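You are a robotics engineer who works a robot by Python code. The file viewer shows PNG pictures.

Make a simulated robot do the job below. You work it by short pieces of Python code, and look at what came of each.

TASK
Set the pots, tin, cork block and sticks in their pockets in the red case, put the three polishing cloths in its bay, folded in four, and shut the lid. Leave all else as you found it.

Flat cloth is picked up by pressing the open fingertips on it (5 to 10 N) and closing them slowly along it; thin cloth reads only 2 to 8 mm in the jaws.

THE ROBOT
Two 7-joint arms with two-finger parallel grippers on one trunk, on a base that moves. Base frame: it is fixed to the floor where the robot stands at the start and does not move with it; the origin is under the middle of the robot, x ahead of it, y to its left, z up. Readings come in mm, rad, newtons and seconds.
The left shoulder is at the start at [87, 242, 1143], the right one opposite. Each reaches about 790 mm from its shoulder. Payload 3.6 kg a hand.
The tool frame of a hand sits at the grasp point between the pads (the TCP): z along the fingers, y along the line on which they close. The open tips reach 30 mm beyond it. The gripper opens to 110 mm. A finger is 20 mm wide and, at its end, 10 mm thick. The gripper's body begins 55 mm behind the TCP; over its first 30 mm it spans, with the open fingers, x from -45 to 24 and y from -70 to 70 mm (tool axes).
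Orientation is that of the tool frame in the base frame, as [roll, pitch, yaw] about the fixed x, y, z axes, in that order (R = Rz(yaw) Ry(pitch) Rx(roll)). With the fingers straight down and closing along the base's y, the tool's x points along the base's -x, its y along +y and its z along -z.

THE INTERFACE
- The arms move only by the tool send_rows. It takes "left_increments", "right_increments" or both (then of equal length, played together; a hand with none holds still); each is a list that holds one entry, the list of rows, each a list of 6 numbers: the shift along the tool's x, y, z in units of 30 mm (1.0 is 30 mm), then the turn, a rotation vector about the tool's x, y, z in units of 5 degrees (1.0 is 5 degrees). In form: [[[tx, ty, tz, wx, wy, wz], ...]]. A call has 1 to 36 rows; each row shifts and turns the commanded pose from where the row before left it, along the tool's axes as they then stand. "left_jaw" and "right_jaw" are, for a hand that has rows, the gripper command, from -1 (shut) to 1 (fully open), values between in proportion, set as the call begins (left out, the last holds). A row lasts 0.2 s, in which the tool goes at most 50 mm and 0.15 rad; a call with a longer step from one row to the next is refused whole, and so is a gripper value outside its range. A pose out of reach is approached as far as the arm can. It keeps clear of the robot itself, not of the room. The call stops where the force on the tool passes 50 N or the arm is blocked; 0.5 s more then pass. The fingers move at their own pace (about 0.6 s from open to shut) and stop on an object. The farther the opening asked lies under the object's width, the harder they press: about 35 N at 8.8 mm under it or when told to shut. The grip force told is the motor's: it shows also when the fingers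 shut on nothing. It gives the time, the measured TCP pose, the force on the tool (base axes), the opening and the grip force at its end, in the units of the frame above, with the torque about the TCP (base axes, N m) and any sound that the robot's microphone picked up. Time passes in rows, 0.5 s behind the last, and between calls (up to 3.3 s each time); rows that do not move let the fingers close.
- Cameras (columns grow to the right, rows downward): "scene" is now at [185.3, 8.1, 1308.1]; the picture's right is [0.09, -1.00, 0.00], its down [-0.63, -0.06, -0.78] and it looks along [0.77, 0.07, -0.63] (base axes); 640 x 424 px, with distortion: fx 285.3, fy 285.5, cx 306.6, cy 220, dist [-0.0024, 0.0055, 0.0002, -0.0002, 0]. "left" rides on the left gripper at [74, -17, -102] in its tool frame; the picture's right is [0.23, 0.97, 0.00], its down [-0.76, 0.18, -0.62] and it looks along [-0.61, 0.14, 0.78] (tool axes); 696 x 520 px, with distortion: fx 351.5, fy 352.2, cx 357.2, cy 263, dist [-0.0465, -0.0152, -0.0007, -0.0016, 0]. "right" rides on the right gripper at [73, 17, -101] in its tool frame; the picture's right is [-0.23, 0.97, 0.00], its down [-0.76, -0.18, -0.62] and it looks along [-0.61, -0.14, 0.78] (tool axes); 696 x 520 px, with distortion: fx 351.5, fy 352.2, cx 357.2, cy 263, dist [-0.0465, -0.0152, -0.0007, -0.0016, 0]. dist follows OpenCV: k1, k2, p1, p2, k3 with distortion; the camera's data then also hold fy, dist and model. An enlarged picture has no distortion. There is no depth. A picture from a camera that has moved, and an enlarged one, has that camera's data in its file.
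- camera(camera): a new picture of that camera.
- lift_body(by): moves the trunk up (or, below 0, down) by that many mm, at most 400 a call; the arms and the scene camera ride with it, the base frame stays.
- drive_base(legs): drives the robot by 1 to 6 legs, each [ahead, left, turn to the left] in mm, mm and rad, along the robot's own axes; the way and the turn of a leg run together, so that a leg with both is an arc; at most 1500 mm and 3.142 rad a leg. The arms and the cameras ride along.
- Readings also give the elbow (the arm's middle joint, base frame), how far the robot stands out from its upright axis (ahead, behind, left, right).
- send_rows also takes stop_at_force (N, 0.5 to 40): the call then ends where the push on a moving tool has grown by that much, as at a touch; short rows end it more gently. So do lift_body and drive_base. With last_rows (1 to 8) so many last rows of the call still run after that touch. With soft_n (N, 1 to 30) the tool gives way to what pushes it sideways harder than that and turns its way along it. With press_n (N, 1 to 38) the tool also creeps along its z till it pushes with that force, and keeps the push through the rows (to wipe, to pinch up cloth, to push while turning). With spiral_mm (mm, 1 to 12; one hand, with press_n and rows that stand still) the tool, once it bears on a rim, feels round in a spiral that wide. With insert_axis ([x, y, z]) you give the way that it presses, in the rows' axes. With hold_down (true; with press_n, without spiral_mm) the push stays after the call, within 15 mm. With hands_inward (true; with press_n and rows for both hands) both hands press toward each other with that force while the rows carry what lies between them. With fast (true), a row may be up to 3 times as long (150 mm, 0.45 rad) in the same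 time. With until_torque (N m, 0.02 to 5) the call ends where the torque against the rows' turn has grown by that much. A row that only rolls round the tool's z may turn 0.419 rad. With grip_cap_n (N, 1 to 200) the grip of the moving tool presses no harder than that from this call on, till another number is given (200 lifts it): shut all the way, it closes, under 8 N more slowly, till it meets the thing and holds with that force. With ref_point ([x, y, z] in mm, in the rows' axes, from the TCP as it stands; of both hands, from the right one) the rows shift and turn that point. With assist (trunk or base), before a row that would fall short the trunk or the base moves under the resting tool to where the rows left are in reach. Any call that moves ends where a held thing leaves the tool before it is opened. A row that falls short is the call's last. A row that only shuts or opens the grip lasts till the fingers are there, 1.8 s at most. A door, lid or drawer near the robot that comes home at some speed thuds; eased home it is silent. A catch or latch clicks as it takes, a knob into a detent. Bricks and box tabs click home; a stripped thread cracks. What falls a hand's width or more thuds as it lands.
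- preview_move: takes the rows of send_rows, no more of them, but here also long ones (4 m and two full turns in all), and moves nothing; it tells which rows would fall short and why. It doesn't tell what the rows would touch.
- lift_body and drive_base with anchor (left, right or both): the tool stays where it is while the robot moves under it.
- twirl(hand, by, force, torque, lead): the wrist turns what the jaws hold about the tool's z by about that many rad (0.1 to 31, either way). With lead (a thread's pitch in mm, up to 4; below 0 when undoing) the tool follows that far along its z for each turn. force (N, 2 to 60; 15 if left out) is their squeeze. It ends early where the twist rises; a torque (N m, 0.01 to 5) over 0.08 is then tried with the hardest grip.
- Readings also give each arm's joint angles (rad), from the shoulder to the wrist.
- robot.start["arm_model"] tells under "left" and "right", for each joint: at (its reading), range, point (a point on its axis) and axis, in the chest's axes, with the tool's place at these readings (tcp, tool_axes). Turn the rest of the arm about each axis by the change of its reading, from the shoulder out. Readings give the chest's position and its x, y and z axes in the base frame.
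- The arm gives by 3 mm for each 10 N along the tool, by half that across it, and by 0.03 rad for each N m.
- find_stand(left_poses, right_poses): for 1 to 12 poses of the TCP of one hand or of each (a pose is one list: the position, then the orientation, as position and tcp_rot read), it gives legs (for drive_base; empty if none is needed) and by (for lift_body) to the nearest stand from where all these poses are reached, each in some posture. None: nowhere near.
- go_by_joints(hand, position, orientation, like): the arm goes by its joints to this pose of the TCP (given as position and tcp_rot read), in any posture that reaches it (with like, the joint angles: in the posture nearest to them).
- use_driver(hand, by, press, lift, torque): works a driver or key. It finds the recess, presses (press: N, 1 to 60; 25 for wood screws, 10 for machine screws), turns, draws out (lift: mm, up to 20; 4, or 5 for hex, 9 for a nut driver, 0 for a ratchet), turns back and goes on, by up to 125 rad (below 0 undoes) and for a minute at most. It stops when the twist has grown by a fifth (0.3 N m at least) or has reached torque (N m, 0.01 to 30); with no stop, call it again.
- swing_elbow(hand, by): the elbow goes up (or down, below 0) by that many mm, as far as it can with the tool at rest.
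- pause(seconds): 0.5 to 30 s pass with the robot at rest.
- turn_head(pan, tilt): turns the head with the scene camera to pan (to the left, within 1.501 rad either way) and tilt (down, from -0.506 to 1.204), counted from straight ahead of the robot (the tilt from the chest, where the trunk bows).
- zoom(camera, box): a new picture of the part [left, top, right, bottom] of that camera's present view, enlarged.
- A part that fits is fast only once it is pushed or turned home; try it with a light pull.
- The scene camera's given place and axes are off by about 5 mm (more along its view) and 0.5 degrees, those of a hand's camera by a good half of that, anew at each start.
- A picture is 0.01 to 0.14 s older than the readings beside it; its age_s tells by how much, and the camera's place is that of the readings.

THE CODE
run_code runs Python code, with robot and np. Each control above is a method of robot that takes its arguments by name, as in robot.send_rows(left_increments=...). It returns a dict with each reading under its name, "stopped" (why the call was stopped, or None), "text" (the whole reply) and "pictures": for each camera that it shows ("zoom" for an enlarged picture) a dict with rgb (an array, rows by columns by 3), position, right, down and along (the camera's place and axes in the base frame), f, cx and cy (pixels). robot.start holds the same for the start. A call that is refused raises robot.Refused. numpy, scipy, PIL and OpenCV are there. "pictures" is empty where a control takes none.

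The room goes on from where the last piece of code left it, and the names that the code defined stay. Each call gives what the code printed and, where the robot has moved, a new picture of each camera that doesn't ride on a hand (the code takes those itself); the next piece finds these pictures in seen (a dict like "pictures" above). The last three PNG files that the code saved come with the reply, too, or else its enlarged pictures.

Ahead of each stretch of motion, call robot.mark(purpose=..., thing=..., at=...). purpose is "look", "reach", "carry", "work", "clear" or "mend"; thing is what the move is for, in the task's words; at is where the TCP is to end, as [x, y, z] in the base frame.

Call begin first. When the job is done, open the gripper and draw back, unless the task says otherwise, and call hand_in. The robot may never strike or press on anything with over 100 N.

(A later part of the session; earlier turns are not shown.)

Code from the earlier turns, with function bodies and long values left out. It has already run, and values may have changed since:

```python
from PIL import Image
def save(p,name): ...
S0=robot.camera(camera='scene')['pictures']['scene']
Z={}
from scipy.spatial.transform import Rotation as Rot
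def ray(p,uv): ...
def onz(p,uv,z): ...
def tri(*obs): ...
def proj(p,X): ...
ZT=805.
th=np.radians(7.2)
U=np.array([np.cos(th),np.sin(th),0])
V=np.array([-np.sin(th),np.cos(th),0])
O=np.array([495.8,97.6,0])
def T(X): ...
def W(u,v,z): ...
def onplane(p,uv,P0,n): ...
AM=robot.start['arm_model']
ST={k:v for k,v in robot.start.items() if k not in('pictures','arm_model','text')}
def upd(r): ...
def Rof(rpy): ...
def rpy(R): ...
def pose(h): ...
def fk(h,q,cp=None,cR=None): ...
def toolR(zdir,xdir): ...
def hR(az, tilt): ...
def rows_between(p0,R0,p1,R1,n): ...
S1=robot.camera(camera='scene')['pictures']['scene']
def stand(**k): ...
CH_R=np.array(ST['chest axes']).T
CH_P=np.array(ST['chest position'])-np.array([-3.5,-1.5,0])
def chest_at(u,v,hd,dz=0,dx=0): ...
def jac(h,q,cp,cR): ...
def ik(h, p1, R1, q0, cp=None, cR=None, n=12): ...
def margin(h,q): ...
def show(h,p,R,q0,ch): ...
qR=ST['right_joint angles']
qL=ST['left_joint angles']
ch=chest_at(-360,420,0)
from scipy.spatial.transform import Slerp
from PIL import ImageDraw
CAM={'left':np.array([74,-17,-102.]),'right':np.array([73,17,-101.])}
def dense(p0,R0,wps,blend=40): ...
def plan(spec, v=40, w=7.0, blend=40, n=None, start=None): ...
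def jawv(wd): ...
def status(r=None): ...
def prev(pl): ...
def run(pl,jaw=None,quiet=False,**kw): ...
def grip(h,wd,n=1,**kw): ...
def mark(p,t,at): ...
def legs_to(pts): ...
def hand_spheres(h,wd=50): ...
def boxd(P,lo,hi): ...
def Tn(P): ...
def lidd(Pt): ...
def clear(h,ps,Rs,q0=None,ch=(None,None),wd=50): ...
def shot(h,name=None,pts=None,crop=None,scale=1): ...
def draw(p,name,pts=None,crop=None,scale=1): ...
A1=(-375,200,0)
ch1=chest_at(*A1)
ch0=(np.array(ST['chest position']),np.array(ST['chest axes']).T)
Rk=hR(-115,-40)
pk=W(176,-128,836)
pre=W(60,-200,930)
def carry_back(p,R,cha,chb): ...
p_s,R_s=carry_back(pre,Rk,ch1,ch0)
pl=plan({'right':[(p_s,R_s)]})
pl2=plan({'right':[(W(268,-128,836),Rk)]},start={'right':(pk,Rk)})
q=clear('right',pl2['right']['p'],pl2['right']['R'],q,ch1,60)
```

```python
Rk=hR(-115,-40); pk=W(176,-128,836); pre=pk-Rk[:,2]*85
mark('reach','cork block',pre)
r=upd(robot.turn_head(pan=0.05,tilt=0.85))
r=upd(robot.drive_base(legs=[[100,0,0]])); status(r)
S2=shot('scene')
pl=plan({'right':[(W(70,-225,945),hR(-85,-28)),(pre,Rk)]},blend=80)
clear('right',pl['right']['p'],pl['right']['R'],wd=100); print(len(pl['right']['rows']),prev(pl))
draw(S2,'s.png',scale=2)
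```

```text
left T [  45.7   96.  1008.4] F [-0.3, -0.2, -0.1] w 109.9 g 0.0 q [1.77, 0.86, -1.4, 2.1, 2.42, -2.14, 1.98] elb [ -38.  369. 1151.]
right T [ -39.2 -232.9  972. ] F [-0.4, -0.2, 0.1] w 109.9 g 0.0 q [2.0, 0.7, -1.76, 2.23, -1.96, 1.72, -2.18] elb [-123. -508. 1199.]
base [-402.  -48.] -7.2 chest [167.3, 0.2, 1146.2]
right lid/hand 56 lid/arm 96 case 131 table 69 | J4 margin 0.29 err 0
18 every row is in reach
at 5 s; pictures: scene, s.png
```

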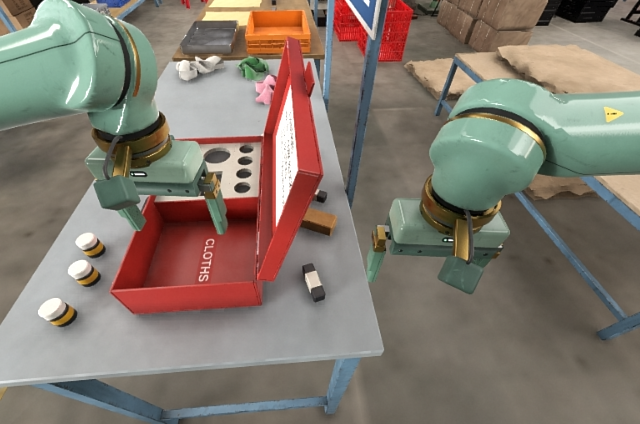

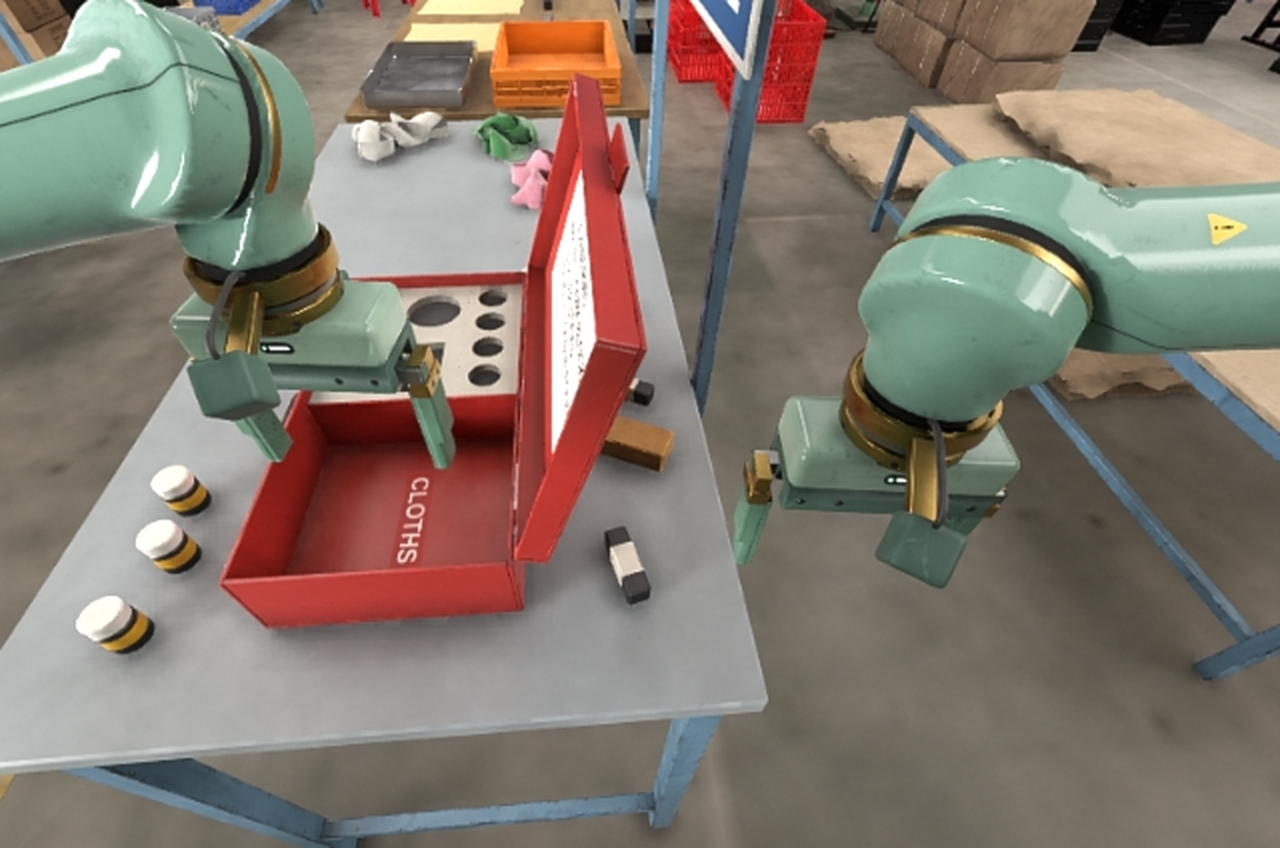

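```python
for n,a,b in [('sign',(376,95),(748/2,78/2)),('tNR',(388,361),(766/2,701/2)),('lidtop',None,None)]:
    if a: X,e=tri((S0,a),(S2,b)); print(n,T(X),e)
X,e=tri((Z['e'],(427,226)),(S2,(644/2,350/2))); print(T(X),e)
X,e=tri((Z['f'],(354,192)),(S2,(662/2,471/2))); print(T(X),e)
X,e=tri((Z['a'],(366,220)),(S2,(220/2,581/2))); print(T(X),e)
r=run(pl,jaw={'right':66})
P1=shot('right','r.png',scale=1.5)
```

```text
sign [ 261.26 -205.26 1147.88] [0.0, 0.0]
tNR [ -89.5  -201.57  798.78] [0.2, 0.2]
[   3.79  -99.2  1098.91] [0.6, 0.6]
[ 160.23 -147.94  793.12] [0.4, 0.4]
[  9.78 231.38 876.9 ] [0.7, 0.7]
left T [  46.2   96.  1007.4] F [0.1, 0.3, 0.0] w 109.9 g 0.1 q [1.77, 0.86, -1.4, 2.1, 2.42, -2.14, 1.98] elb [ -38.  369. 1151.]
right T [ 153.6 -177.8  900.7] F [-1.8, -0.5, 0.8] w 65.7 g 0.0 q [1.42, 0.61, -1.38, 1.6, -1.89, 1.05, -0.67] elb [-113. -484. 1056.]
base [-402.  -48.] -7.2 chest [168.4, 0.2, 1146.2]
>> right joints allow a turn about the tool's z of: [4.189, -2.269]
at 9 s; pictures: scene, r.png
```

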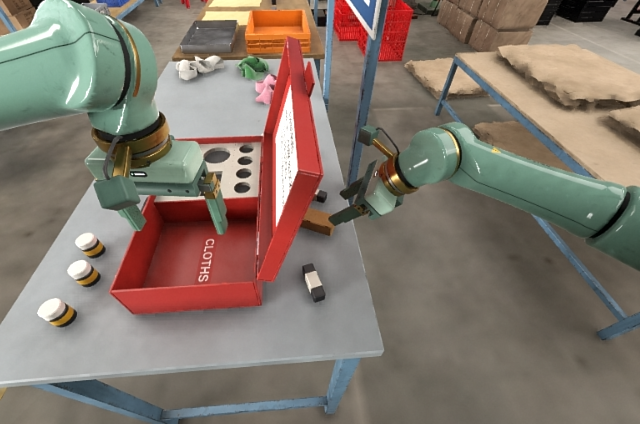

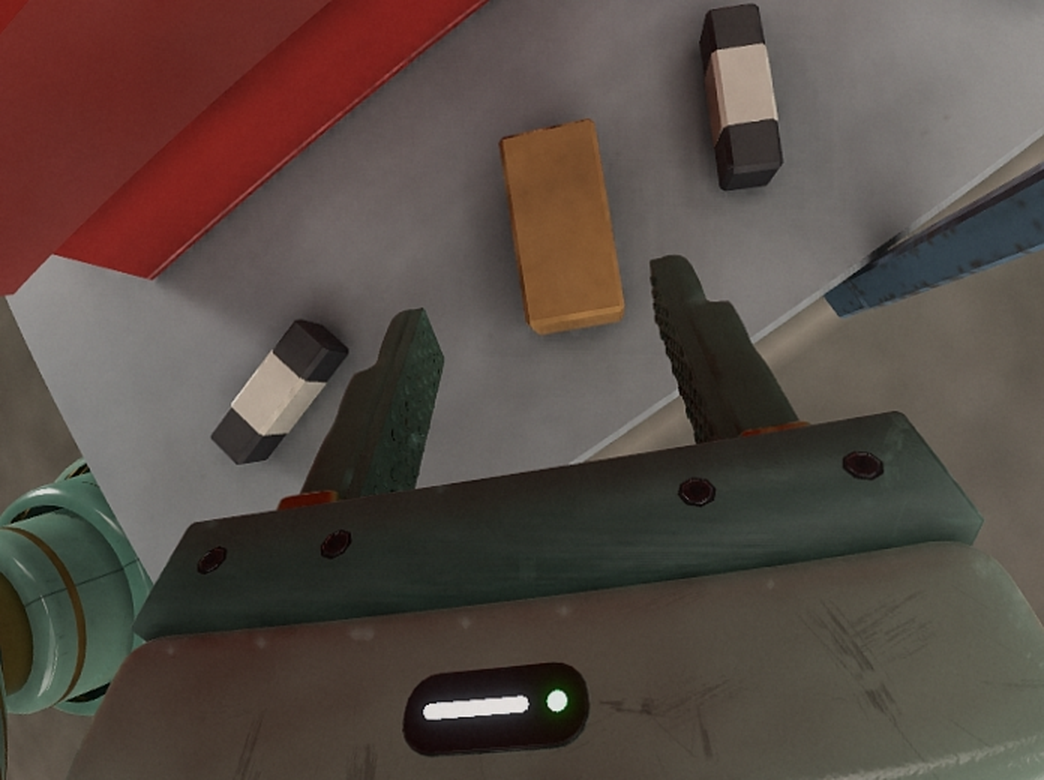

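```python
def px(uv,s=1.5,c=(0,0)): return ((uv[0]+.5)/s-.5+c[0],(uv[1]+.5)/s-.5+c[1])
for uv in [(826,294),(839,316),(880,308)]: print('foot',T(onz(P1,px(uv),0)))
for uv in [(1043,163),(1043,177),(1043,252)]: print('post ray',T(onz(P1,px(uv),805)),T(onz(P1,px(uv),700)))
print('cam',T(P1['position']))
print('case corner',T(onz(P1,px((152,279)),ZT)), 'edge',T(onz(P1,px((600,445)),ZT)),T(onz(P1,px((1040,132)),ZT)))
X,e=tri((Z['f'],(131,393)),(P1,px((152,279)))); print(T(X),e)
X,e=tri((Z['f'],(354,192)),(P1,px((537,334)))); print('cork bottom',T(X),e)
X,e=tri((Z['f'],(357,164)),(P1,px((528,320)))); print('cork top',T(X),e)
X,e=tri((Z['f'],(375,129)),(P1,px((625,306)))); print('cork top',T(X),e)
def tips(h,wd=None):
    p,R=pose(h); wd=ST[h+'_gripper_width'] if wd is None else wd
    return np.array([p+R@np.array([x,s*wd/2,30]) for s in(-1,1) for x in(-10,10)])
draw(P1,'r.png',tips('right'),crop=(230,60,530,290),scale=4)
r=robot.zoom(camera='scene',box=[290,100,440,260]); save(r['pictures']['zoom'],'z.png')
```

```text
foot [ 602.48 -254.76    0.  ]
foot [ 597.55 -301.57    0.  ]
foot [ 666.4  -332.53    0.  ]
post ray [ 363.53 -215.19  805.  ] [ 458.67 -225.38  700.  ]
post ray [ 359.55 -219.65  805.  ] [ 452.78 -231.98  700.  ]
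post ray [ 339.54 -243.36  805.  ] [ 423.2  -267.05  700.  ]
cam [ 164.9 -193.9 1024.2]
case corner [ 16.93 -17.97 805.  ] edge [ 150.34 -205.26  805.  ] [ 371.5 -204.5  805. ]
[  7.84  -2.61 790.53] [3.4, 3.4]
cork bottom [ 155.58 -148.7   797.01] [2.1, 2.1]
cork top [ 156.71 -148.08  823.57] [1.2, 1.2]
cork top [ 189.83 -165.28  824.  ] [1.6, 1.6]
at 9 s; pictures: r.png, z.png
```

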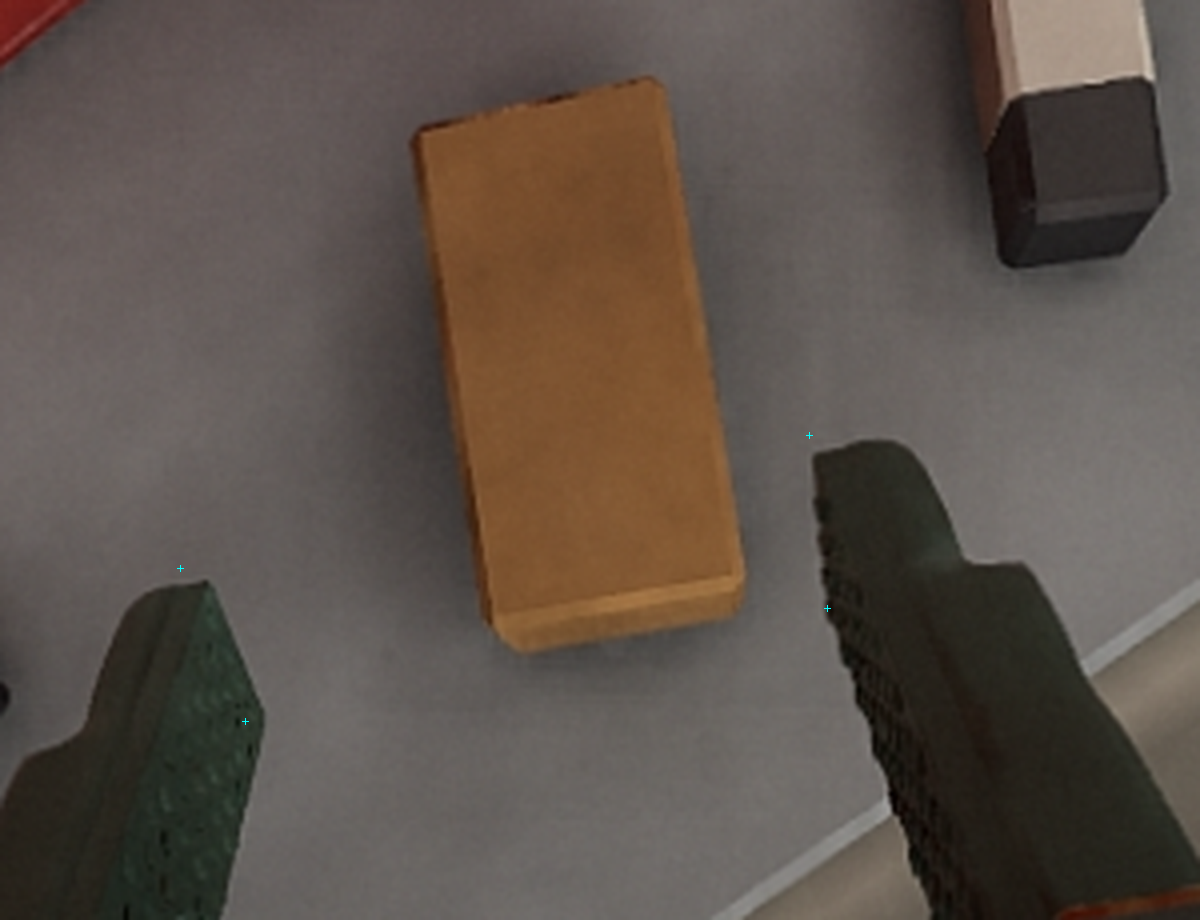

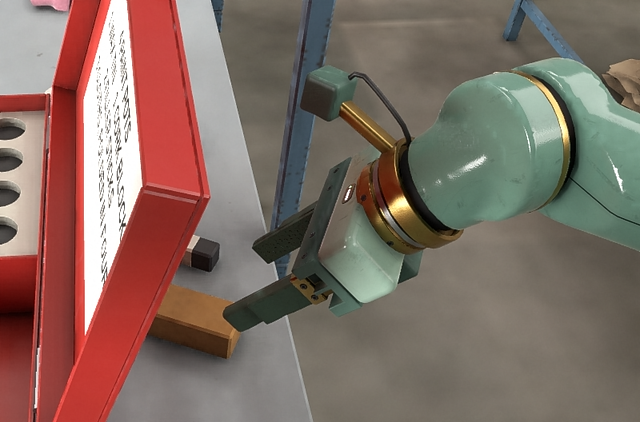

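```python
CORR={'right':(-1.4,-0.3),'left':(0,0)}
_shot=shot
def fixp(p,h):
    p=dict(p); p['position']=np.array(p['position'])+CORR[h][0]*np.array(p['right'])+CORR[h][1]*np.array(p['down']); return p
def shot(h,name=None,pts=None,crop=None,scale=1):
    p=robot.camera(camera=h)['pictures'][h]
    if h!='scene': p=fixp(p,h); p['tcp']=pose(h)
    if name: draw(p,name,pts,crop,scale)
    return p
P1=fixp(P1,'right')
def rect(p,uvs,z):
    Q=np.array([T(onz(p,uv,z)) for uv in uvs]); c=Q.mean(0)
    a=(Q[0]+Q[1]-Q[2]-Q[3])/2; b=(Q[1]+Q[2]-Q[0]-Q[3])/2
    print('z',z,'c',c,'len %.1f az %.1f wid %.1f az %.1f'%(np.linalg.norm(a),np.degrees(np.arctan2(a[1],a[0])),np.linalg.norm(b),np.degrees(np.arctan2(b[1],b[0])))); return c
ck=[px(uv,4,(230,60)) for uv in [(412,131),(664,75),(746,580),(491,626)]]
for z in (820,824,828,832): rect(P1,ck,z)
for z in (816,822):
    rect(P1,[px(uv) for uv in [(706,10),(759,2),(783,164),(728,171)]],z)
    rect(P1,[px(uv) for uv in [(298,319),(338,342),(250,462),(210,437)]],z)
```

```text
z 820 c [ 188.08 -122.94  820.  ] len 76.3 az 64.0 wid 38.1 az -25.9
z 824 c [ 187.6  -124.31  824.  ] len 74.8 az 64.0 wid 37.3 az -25.9
z 828 c [ 187.13 -125.68  828.  ] len 73.3 az 64.0 wid 36.6 az -25.9
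z 832 c [ 186.66 -127.05  832.  ] len 71.8 az 64.0 wid 35.8 az -25.9
z 816 c [ 277.41 -120.79  816.  ] len 67.5 az 60.5 wid 21.0 az -29.2
z 816 c [  46.31 -105.16  816.  ] len 67.1 az 15.7 wid 22.3 az -62.9
z 822 c [ 274.15 -122.86  822.  ] len 65.6 az 60.5 wid 20.4 az -29.2
z 822 c [  49.7  -107.68  822.  ] len 65.2 az 15.7 wid 21.7 az -62.9
at 9 s; pictures: none, as the robot has not moved
```

```python
Rk=hR(64-180,-40); pk=W(181.9,-136,837)
mark('reach','cork block',pk)
pl=plan({'right':[(pk-Rk[:,2]*22,Rk)]},v=25); r=run(pl,jaw={'right':56})
P2=shot('right','r.png',tips('right'),crop=(200,40,540,310),scale=3.5)
```

```text
left T [  46.2   96.1 1007.3] F [0.0, 0.3, 0.0] w 109.9 g 0.0 q [1.77, 0.86, -1.4, 2.1, 2.42, -2.14, 1.98] elb [ -38.  369. 1151.]
right T [ 175.2 -148.6  853.9] F [-1.7, -0.5, 0.7] w 55.8 g 0.1 q [1.35, 0.47, -1.41, 1.42, -1.92, 0.98, -0.68] elb [ -96. -447. 1033.]
base [-402.  -48.] -7.2 chest [168.5, 0.2, 1146.2]
>> right joints allow a turn about the tool's z of: [4.189, -2.269]
at 11 s; pictures: scene, r.png
```

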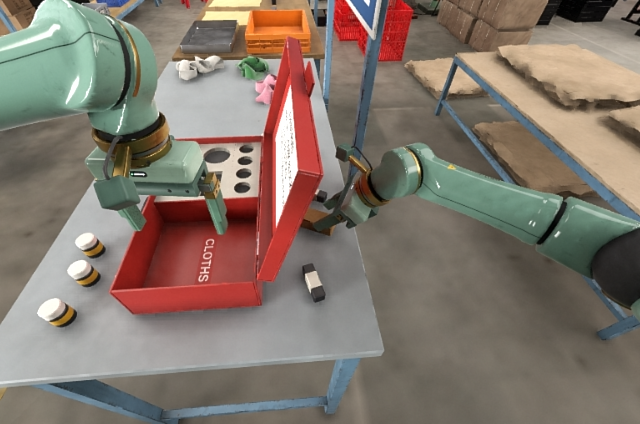

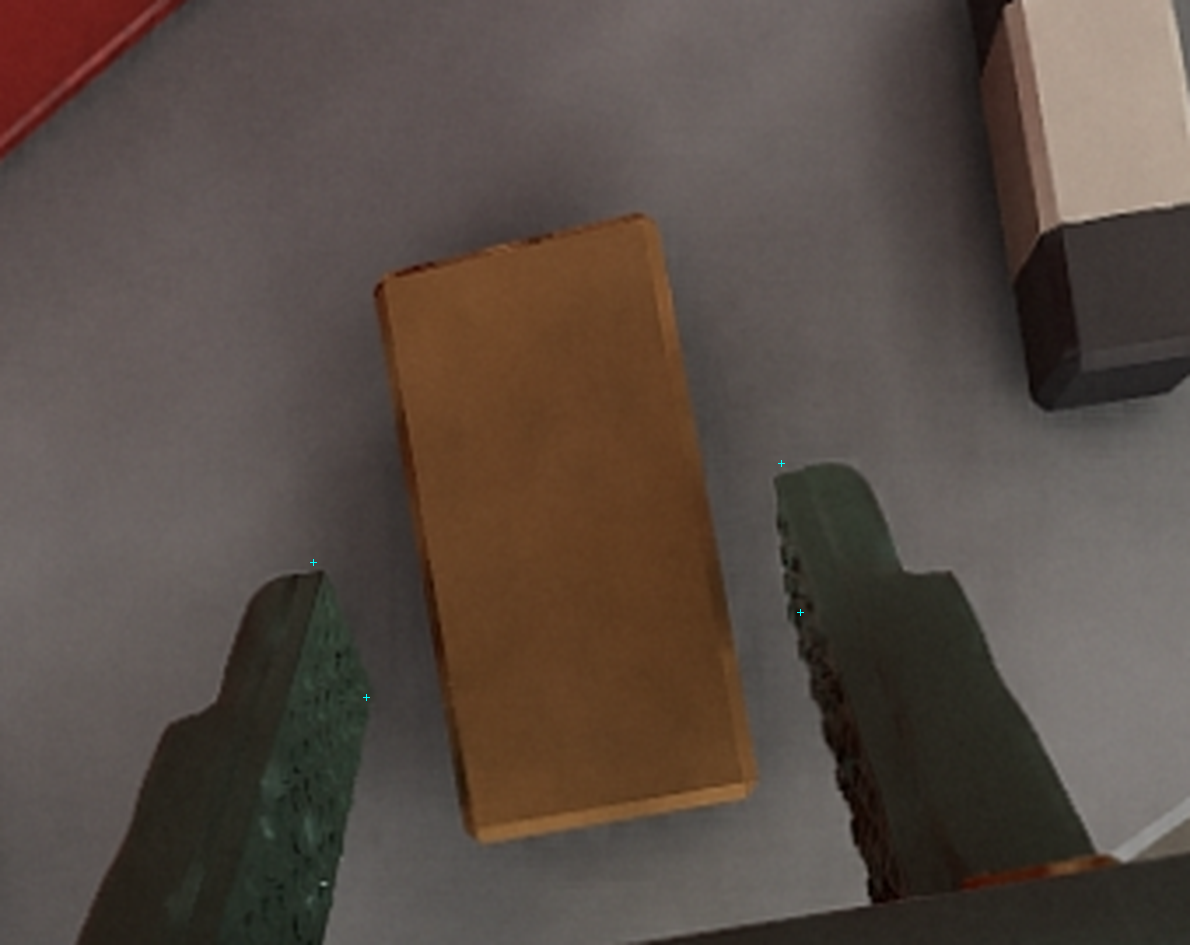

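```python
f2=lambda uv:px(uv,3.5,(200,40)); f1=lambda uv:px(uv,4,(230,60))
for a,b in [((412,131),(373,280)),((664,75),(655,210)),((735,573),(741,781)),((500,611),(479,823)),((1028,95),(1059,226)),((1010,268),(1043,410))]:
    X,e=tri((P1,f1(a)),(P2,f2(b))); print(T(X),e)
for z in (822,826): rect(P2,[f2(uv) for uv in [(373,280),(655,210),(757,794),(474,845)]],z)
draw(P2,'r.png',scale=1.5)
```

```text
[187.58 -80.04 819.6 ] [0.0, 0.0]
[222.83 -95.77 817.23] [0.1, 0.1]
[ 187.62 -163.1   817.55] [0.4, 0.4]
[ 156.51 -147.33  817.95] [0.2, 0.2]
[ 268.82 -126.94  802.92] [0.6, 0.6]
[ 255.4  -145.04  791.31] [0.2, 0.2]
z 822 c [ 188.02 -123.48  822.  ] len 75.6 az 63.9 wid 37.3 az -25.7
z 826 c [ 187.97 -124.5   826.  ] len 73.6 az 63.9 wid 36.3 az -25.7
at 11 s; pictures: r.png
```

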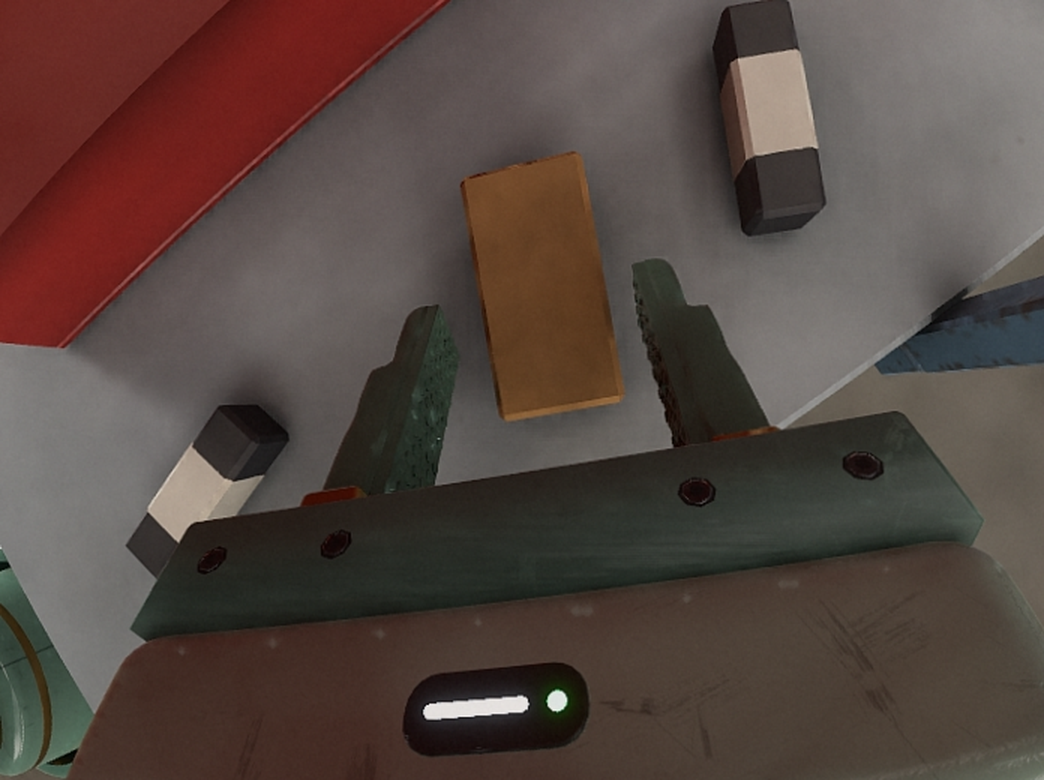

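```python
X,e=tri((P1,px((839,316))),(P2,px((882,374)))); print('post foot',T(X),e)
for nm,p,uvs in [('P1',P1,[(1043,163),(1043,177),(1043,252),(880,308)]),('P2',P2,[(1043,276),(1043,309),(1043,363),(960,369)])]:
    o=T(p['position'])
    print(nm,o,[round((T(onz(p,px(uv),700))[1]-o[1])/(T(onz(p,px(uv),700))[0]-o[0]),3) for uv in uvs])
pk=W(182.4,-134.4,831)
mark('reach','cork block',pk)
r=run(plan({'right':[(pk,Rk)]},v=15))
r=grip('right',0,grip_cap_n=20); status(r)
P3=shot('right','r.png',scale=1.5)
```

```text
post foot [ 286.23 -223.32  734.54] [0.1, 0.1]
P1 [ 163.93 -192.86 1024.41] [np.float64(-0.107), np.float64(-0.132), np.float64(-0.283), np.float64(-0.276)]
P2 [ 185.84 -163.25  977.51] [np.float64(-0.371), np.float64(-0.455), np.float64(-0.612), np.float64(-0.608)]
left T [  46.3   96.2 1007.3] F [0.3, 0.4, 0.1] w 109.9 g 0.1 q [1.77, 0.86, -1.4, 2.1, 2.42, -2.14, 1.98] elb [ -37.  369. 1151.]
right T [ 182.  -134.2  831.5] F [-1.7, -0.8, 0.8] w 55.8 g 0.0 q [1.32, 0.4, -1.41, 1.33, -1.92, 0.95, -0.7] elb [ -90. -428. 1021.]
base [-402.  -48.] -7.2 chest [168.5, 0.3, 1146.2]
>> right joints allow a turn about the tool's z of: [4.189, -2.269]
left T [  46.2   96.1 1007.4] F [0.2, 0.4, 0.0] w 109.9 g 0.0 q [1.77, 0.86, -1.4, 2.1, 2.42, -2.14, 1.98] elb [ -38.  369. 1151.]
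right T [ 182.5 -134.7  831.4] F [-1.6, -0.7, 1.1] w 39.3 g 17.0 q [1.32, 0.41, -1.41, 1.34, -1.92, 0.94, -0.7] elb [ -91. -428. 1021.]
base [-402.  -48.] -7.2 chest [168.4, 0.2, 1146.2]
>> right joints allow a turn about the tool's z of: [4.189, -2.269]
at 13 s; pictures: scene, r.png
```

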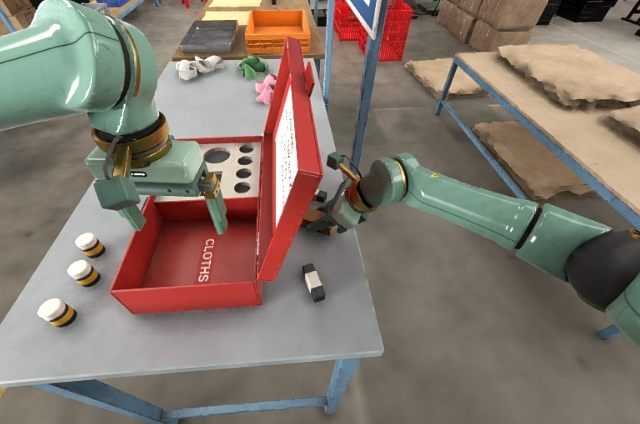

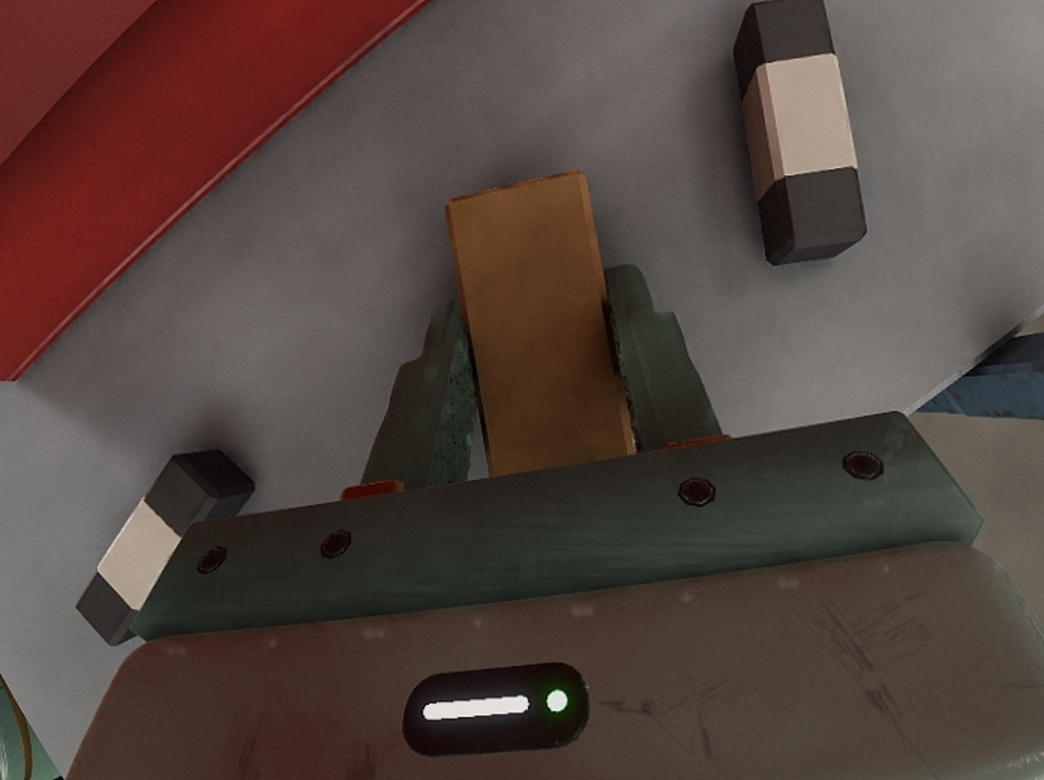

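```python
X,e=tri((P1,px((152,279))),(P2,px((65,347))),(P3,px((16,379)))); print('case corner',T(X),e)
ZT=792.
CU0,CV0=8,-3
def lidd(Pt):
    a=np.radians(17.7); dv=Pt[:,1]+6; dz=Pt[:,2]-881
    Q=np.stack([Pt[:,0],-dv*np.sin(a)+dz*np.cos(a),-dv*np.cos(a)-dz*np.sin(a)],1)
    return np.minimum(boxd(Q,[5,0,0],[440,234,27]),boxd(Q,[180,230,15],[265,260,30]))
def postd(P): return np.minimum(boxd(P,[285,-226,730],[304,-206,1400]),boxd(P,[255,-208,1140],[700,-200,1400]))
def clear(h,ps,Rs,q0=None,ch=(None,None),wd=50):
    S=hand_spheres(h,wd); q=np.array(q0 if q0 is not None else ST[h+'_joint angles']); o=[]
    for p,R in zip(ps,Rs):
        P=Tn(S[:,:3]@R.T+p); q,e,pts=ik(h,p,R,q,*ch,n=3)
        A=Tn(np.concatenate([np.linspace(pts[1],pts[3],8),np.linspace(pts[3],pts[5],8)]))
        o.append([(lidd(P)-S[:,3]).min(),(lidd(A)-55).min(),(boxd(P,[7,-4,792],[438,229,880])-S[:,3]).min(),(boxd(P,[-90,-205,770],[1200,455,ZT])-S[:,3]).min(),min((postd(P)-S[:,3]).min(),(postd(A)-55).min()),margin(h,q).min()*100,margin(h,q).argmin()+1,e])
    o=np.array(o); i=o[:,5].argmin()
    print(h,'lid/hand %.0f lid/arm %.0f case %.0f table %.0f post %.0f | J%d margin %.2f err %.0f'%(*o[:,:5].min(0),o[i,6],o[i,5]/100,o[:,7].max())); return q
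A2=(-470,380,0)
pr=W(-60,-215,925); Rr_=hR(-135,-40)
pl=plan({'right':[(W(176,-148,875),Rk),(pr,Rr_)]},blend=40)
q=clear('right',pl['right']['p'],pl['right']['R'],wd=40); print(q,prev(pl))
x,y,a=ST['robot x, y, heading']; b0=T([x,y,0]); ch0=(np.array(ST['chest position']),np.array(ST['chest axes']).T)
for f in np.linspace(0,1,9):
    ch=chest_at(b0[0]+(A2[0]-b0[0])*f,b0[1]+(A2[1]-b0[1])*f,-7.2*(1-f)); p_,R_=carry_back(pr,Rr_,ch0,ch); print(T(p_).round(),end=' '); clear('right',[p_],[R_],q,ch,40)
pl2=plan({'right':[(W(258,112,960),hR(-180,-40))]},start={'right':(p_,R_)}); print(clear('right',pl2['right']['p'],pl2['right']['R'],q,ch,40))
```

```text
case corner [  1.58  -0.22 783.82] [0.4, 0.3, 0.2]
right lid/hand 50 lid/arm 116 case 97 table 12 post 54 | J4 margin -0.10 err 0
[ 1.25  1.09 -1.4   2.61 -2.69  1.24  0.34] right hand would fall short: row 8, 9 (row 8: joint 4 at its end (1 is at the shoulder); short by 11.0 mm and 0.017 rad; the last pose is in reach with the trunk moved by 50.0 mm; with assist the robot looks for a place from which the rows are in reach)
[ -54. -215.  925.] right lid/hand 111 lid/arm 192 case 188 table 106 post 281 | J4 margin -0.10 err 0
[ -60. -156.  925.] right lid/hand 65 lid/arm 152 case 138 table 106 post 286 | J4 margin -0.10 err 0
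[-66. -97. 925.] right lid/hand 35 lid/arm 123 case 98 table 106 post 302 | J4 margin -0.10 err 0
[-72. -38. 925.] right lid/hand 38 lid/arm 108 case 61 table 106 post 326 | J4 margin -0.10 err 0
[-78.  21. 925.] right lid/hand 48 lid/arm 109 case 56 table 106 post 359 | J4 margin -0.10 err 0
[-85.  80. 925.] right lid/hand 73 lid/arm 122 case 61 table 106 post 395 | J4 margin -0.10 err 0
[-91. 140. 925.] right lid/hand 108 lid/arm 138 case 67 table 106 post 416 | J4 margin -0.10 err 0
[-97. 199. 925.] right lid/hand 152 lid/arm 152 case 73 table 106 post 429 | J4 margin -0.10 err 0
[-104.  258.  925.] right lid/hand 202 lid/arm 166 case 84 table 106 post 441 | J4 margin -0.10 err 0
right lid/hand 77 lid/arm 42 case 27 table 106 post 253 | J4 margin -0.10 err 0
[ 1.52  0.64 -1.27  1.27 -2.57  1.28  0.32]
at 13 s; pictures: scene
```

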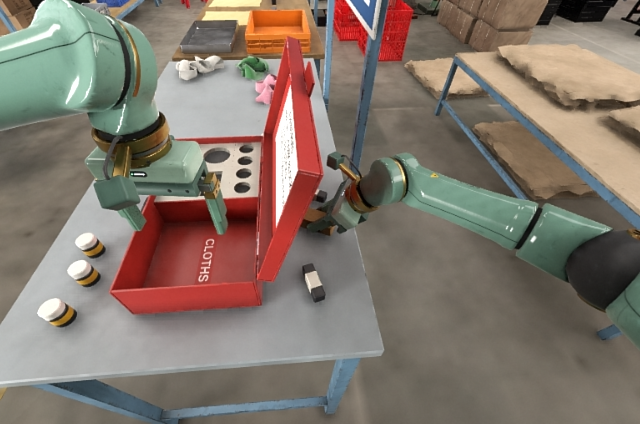

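```python
pr=W(-20,-200,945); Rr_=hR(-128,-40)
pl=plan({'right':[(W(176,-148,875),Rk),(pr,Rr_)]},blend=40)
q=clear('right',pl['right']['p'],pl['right']['R'],wd=40); print(q,prev(pl))
way=[(-465,0,-6),(-470,380,0)]
pts=[(b0[0],b0[1],-7.2)]+way
for i in range(2):
  for f in np.linspace(0,1,5):
    ch=chest_at(*(np.array(pts[i])*(1-f)+np.array(pts[i+1])*f)); p_,R_=carry_back(pr,Rr_,ch0,ch); print(T(p_).round(),end=' '); clear('right',[p_],[R_],q,ch,40)
mark('carry','cork block',W(258,112,900))
r=run(pl)
if not r['stopped'] and ST['right_gripper_width']>35:
    r=upd(robot.drive_base(legs=legs_to(way))); status(r)
S3=shot('scene','s.png',scale=2)
```

```text
right lid/hand 50 lid/arm 116 case 97 table 12 post 54 | J4 margin 0.06 err 0
[ 1.37  1.   -1.37  2.45 -2.42  1.18  0.14] every row is in reach
[ -14. -200.  945.] right lid/hand 82 lid/arm 160 case 169 table 126 post 234 | J4 margin 0.06 err 0
[ -29. -186.  945.] right lid/hand 71 lid/arm 155 case 159 table 126 post 249 | J4 margin 0.06 err 0
[ -44. -172.  945.] right lid/hand 63 lid/arm 152 case 152 table 126 post 263 | J4 margin 0.06 err 0
[ -59. -158.  945.] right lid/hand 59 lid/arm 150 case 147 table 126 post 279 | J4 margin 0.06 err 0
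[ -74. -144.  945.] right lid/hand 59 lid/arm 151 case 144 table 126 post 295 | J4 margin 0.06 err 0
[ -74. -144.  945.] right lid/hand 59 lid/arm 151 case 144 table 126 post 295 | J4 margin 0.06 err 0
[-72. -38. 945.] right lid/hand 36 lid/arm 96 case 70 table 126 post 320 | J4 margin 0.06 err 0
[-70.  67. 945.] right lid/hand 50 lid/arm 92 case 60 table 126 post 363 | J4 margin 0.06 err 0
[-68. 172. 945.] right lid/hand 113 lid/arm 115 case 58 table 126 post 395 | J4 margin 0.06 err 0
[-66. 278. 945.] right lid/hand 201 lid/arm 133 case 73 table 126 post 413 | J4 margin 0.06 err 0
left T [  46.1   96.1 1007.3] F [0.0, -0.1, 0.4] w 109.9 g 0.1 q [1.77, 0.86, -1.4, 2.1, 2.42, -2.14, 1.98] elb [ -38.  370. 1151.]
right T [ -20.4 -199.3  944.8] F [-1.3, -0.9, 0.2] w 39.3 g 20.9 q [1.36, 1.0, -1.36, 2.45, -2.42, 1.19, 0.14] elb [-201. -565. 1073.]
base [-402.  -48.] -7.2 chest [168.4, 0.1, 1146.2]
>> right joints allow a turn about the tool's z of: [3.491, -4.189]
left T [ -39.4  584.9 1007.4] F [0.0, 0.3, 0.8] w 109.9 g 0.1 q [1.77, 0.86, -1.4, 2.1, 2.42, -2.14, 1.98] elb [-155.  848. 1151.]
right T [-70.9 284.1 945.1] F [-1.2, -0.9, 0.5] w 39.3 g 20.2 q [1.36, 0.99, -1.36, 2.46, -2.43, 1.2, 0.15] elb [-207.  -99. 1073.]
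base [-471.  387.] -0.3 chest [47.7, 433.3, 1146.3]
at 18 s; pictures: scene, s.png
```

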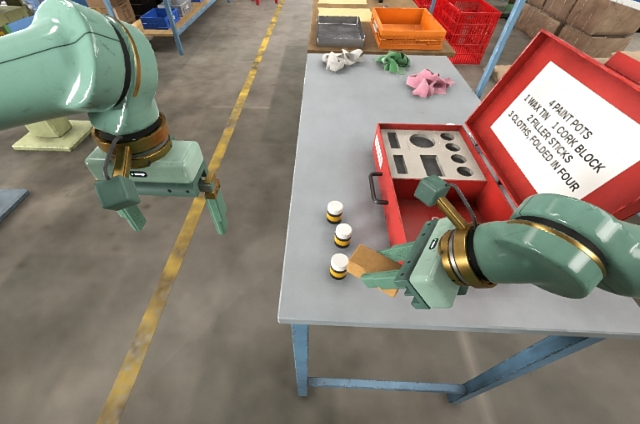

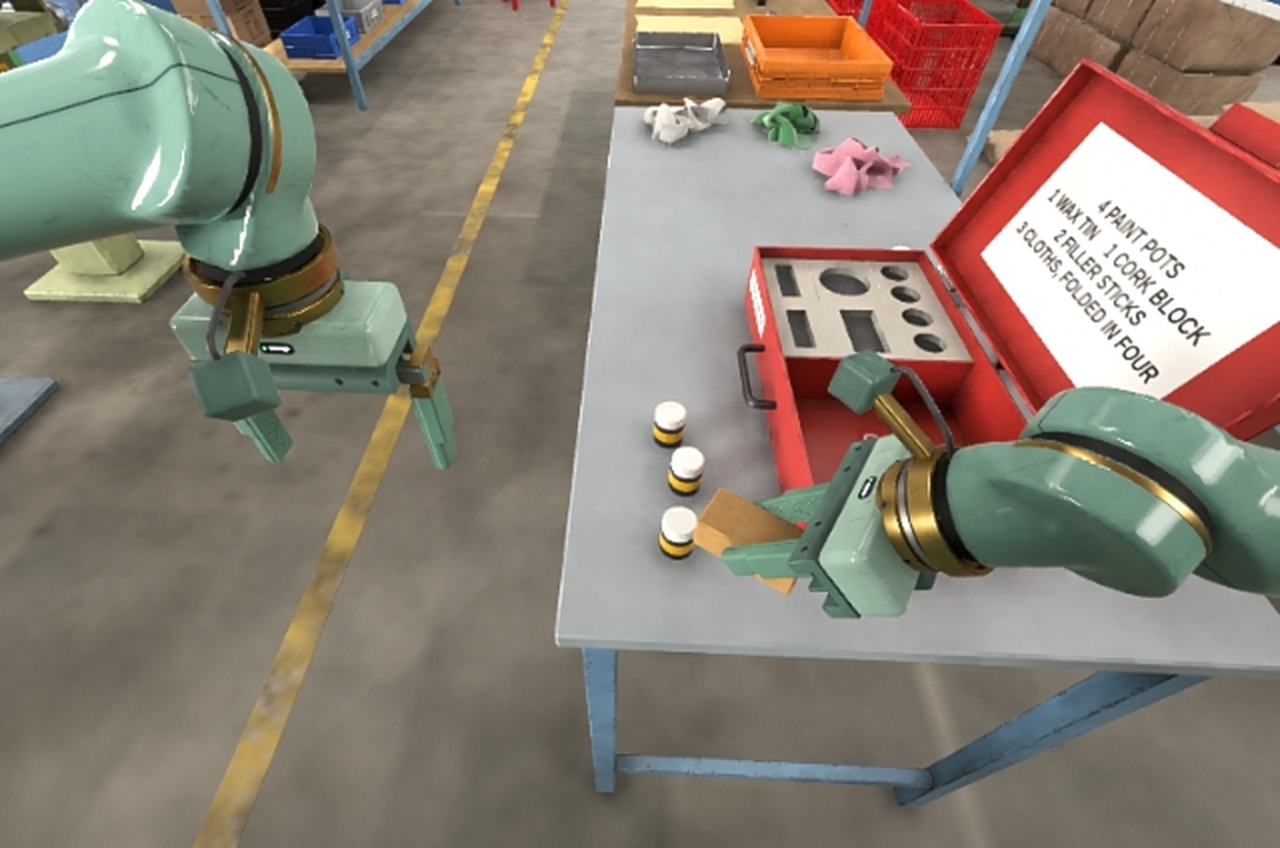

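```python
r=robot.zoom(camera='scene',box=[370,110,500,196]); Z['h']=r['pictures']['zoom']; draw(Z['h'],'z.png',scale=2)
g=lambda uv:px(uv,2)
for n,a,b in [('tNL',(Z['a'],(73,391)),(S3,g((556,637)))),('tFL',(Z['c'],(48,99)),(S3,g((614,108)))),('FL',(Z['d'],(141,55)),(S3,g((755,247)))),('tin',(Z['d'],(353,138)),(S3,g((844,282)))),('p4',(Z['d'],(478,289)),(S3,g((930,343)))),('p1',(Z['d'],(502,111)),(S3,g((894,273)))),('pot1',(Z['a'],(251,252)),(S3,g((680,519))))]:
    X,e=tri(a,b); print(n,T(X),e)
```

```text
tNL [-90.3  453.22 795.34] [0.9, 0.9]
tFL [1219.49  458.75  787.67] [1.5, 1.5]
FL [435.85 229.53 878.16] [1.1, 1.1]
tin [379.82 115.42 861.83] [0.6, 0.6]
p4 [254.41  42.77 862.84] [0.4, 0.4]
p1 [403.08  43.48 862.08] [0.1, 0.1]
pot1 [  7.56 343.6  840.02] [1.2, 1.2]
at 18 s; pictures: z.png
```

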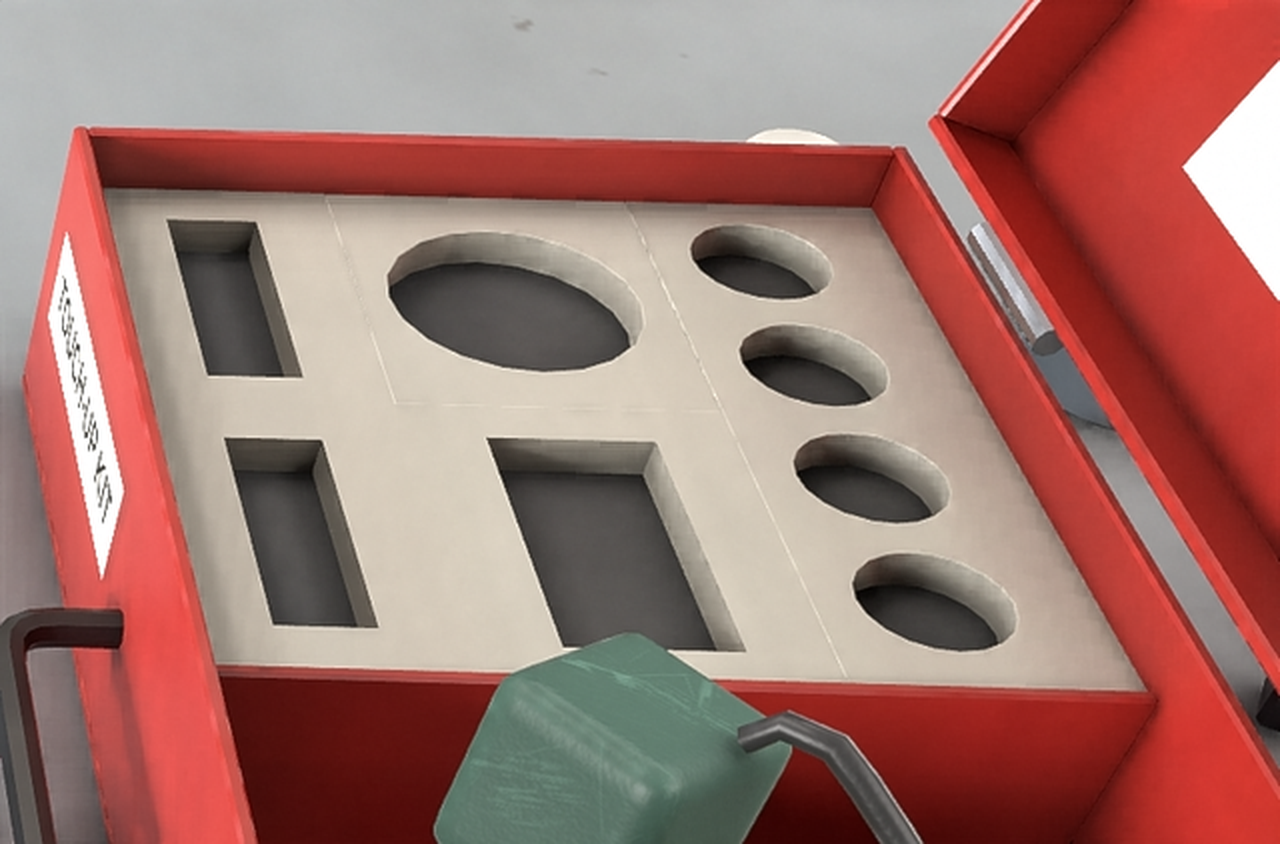

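```python
Rp=hR(-180,-40); pp=W(264.4,115.4,922)
pl=plan({'right':[(W(200,130,950),hR(-175,-40)),(pp,Rp)]},blend=60)
q=clear('right',pl['right']['p'],pl['right']['R'],wd=40); print(q,prev(pl))
mark('carry','cork block',W(264.4,115.4,893))
r=run(pl)
P4=shot('right','r.png',crop=(150,0,590,330),scale=2.8)
```

```text
right lid/hand 68 lid/arm 48 case 15 table 103 post 255 | J4 margin 0.06 err 0
[ 1.46  0.59 -1.27  1.16 -2.56  1.17  0.32] every row is in reach
left T [ -39.8  585.6 1007.5] F [-0.1, -0.3, 0.2] w 109.9 g 0.0 q [1.77, 0.86, -1.4, 2.1, 2.42, -2.14, 1.98] elb [-155.  848. 1151.]
right T [264.5 115.9 923.1] F [-0.3, -0.5, -0.6] w 39.3 g 20.6 q [1.45, 0.59, -1.25, 1.16, -2.57, 1.18, 0.31] elb [-122.   -4. 1069.]
base [-471.  387.] -0.3 chest [46.9, 434.1, 1146.8]
>> right joints allow a turn about the tool's z of: [2.793, -3.665]
at 21 s; pictures: scene, r.png
```

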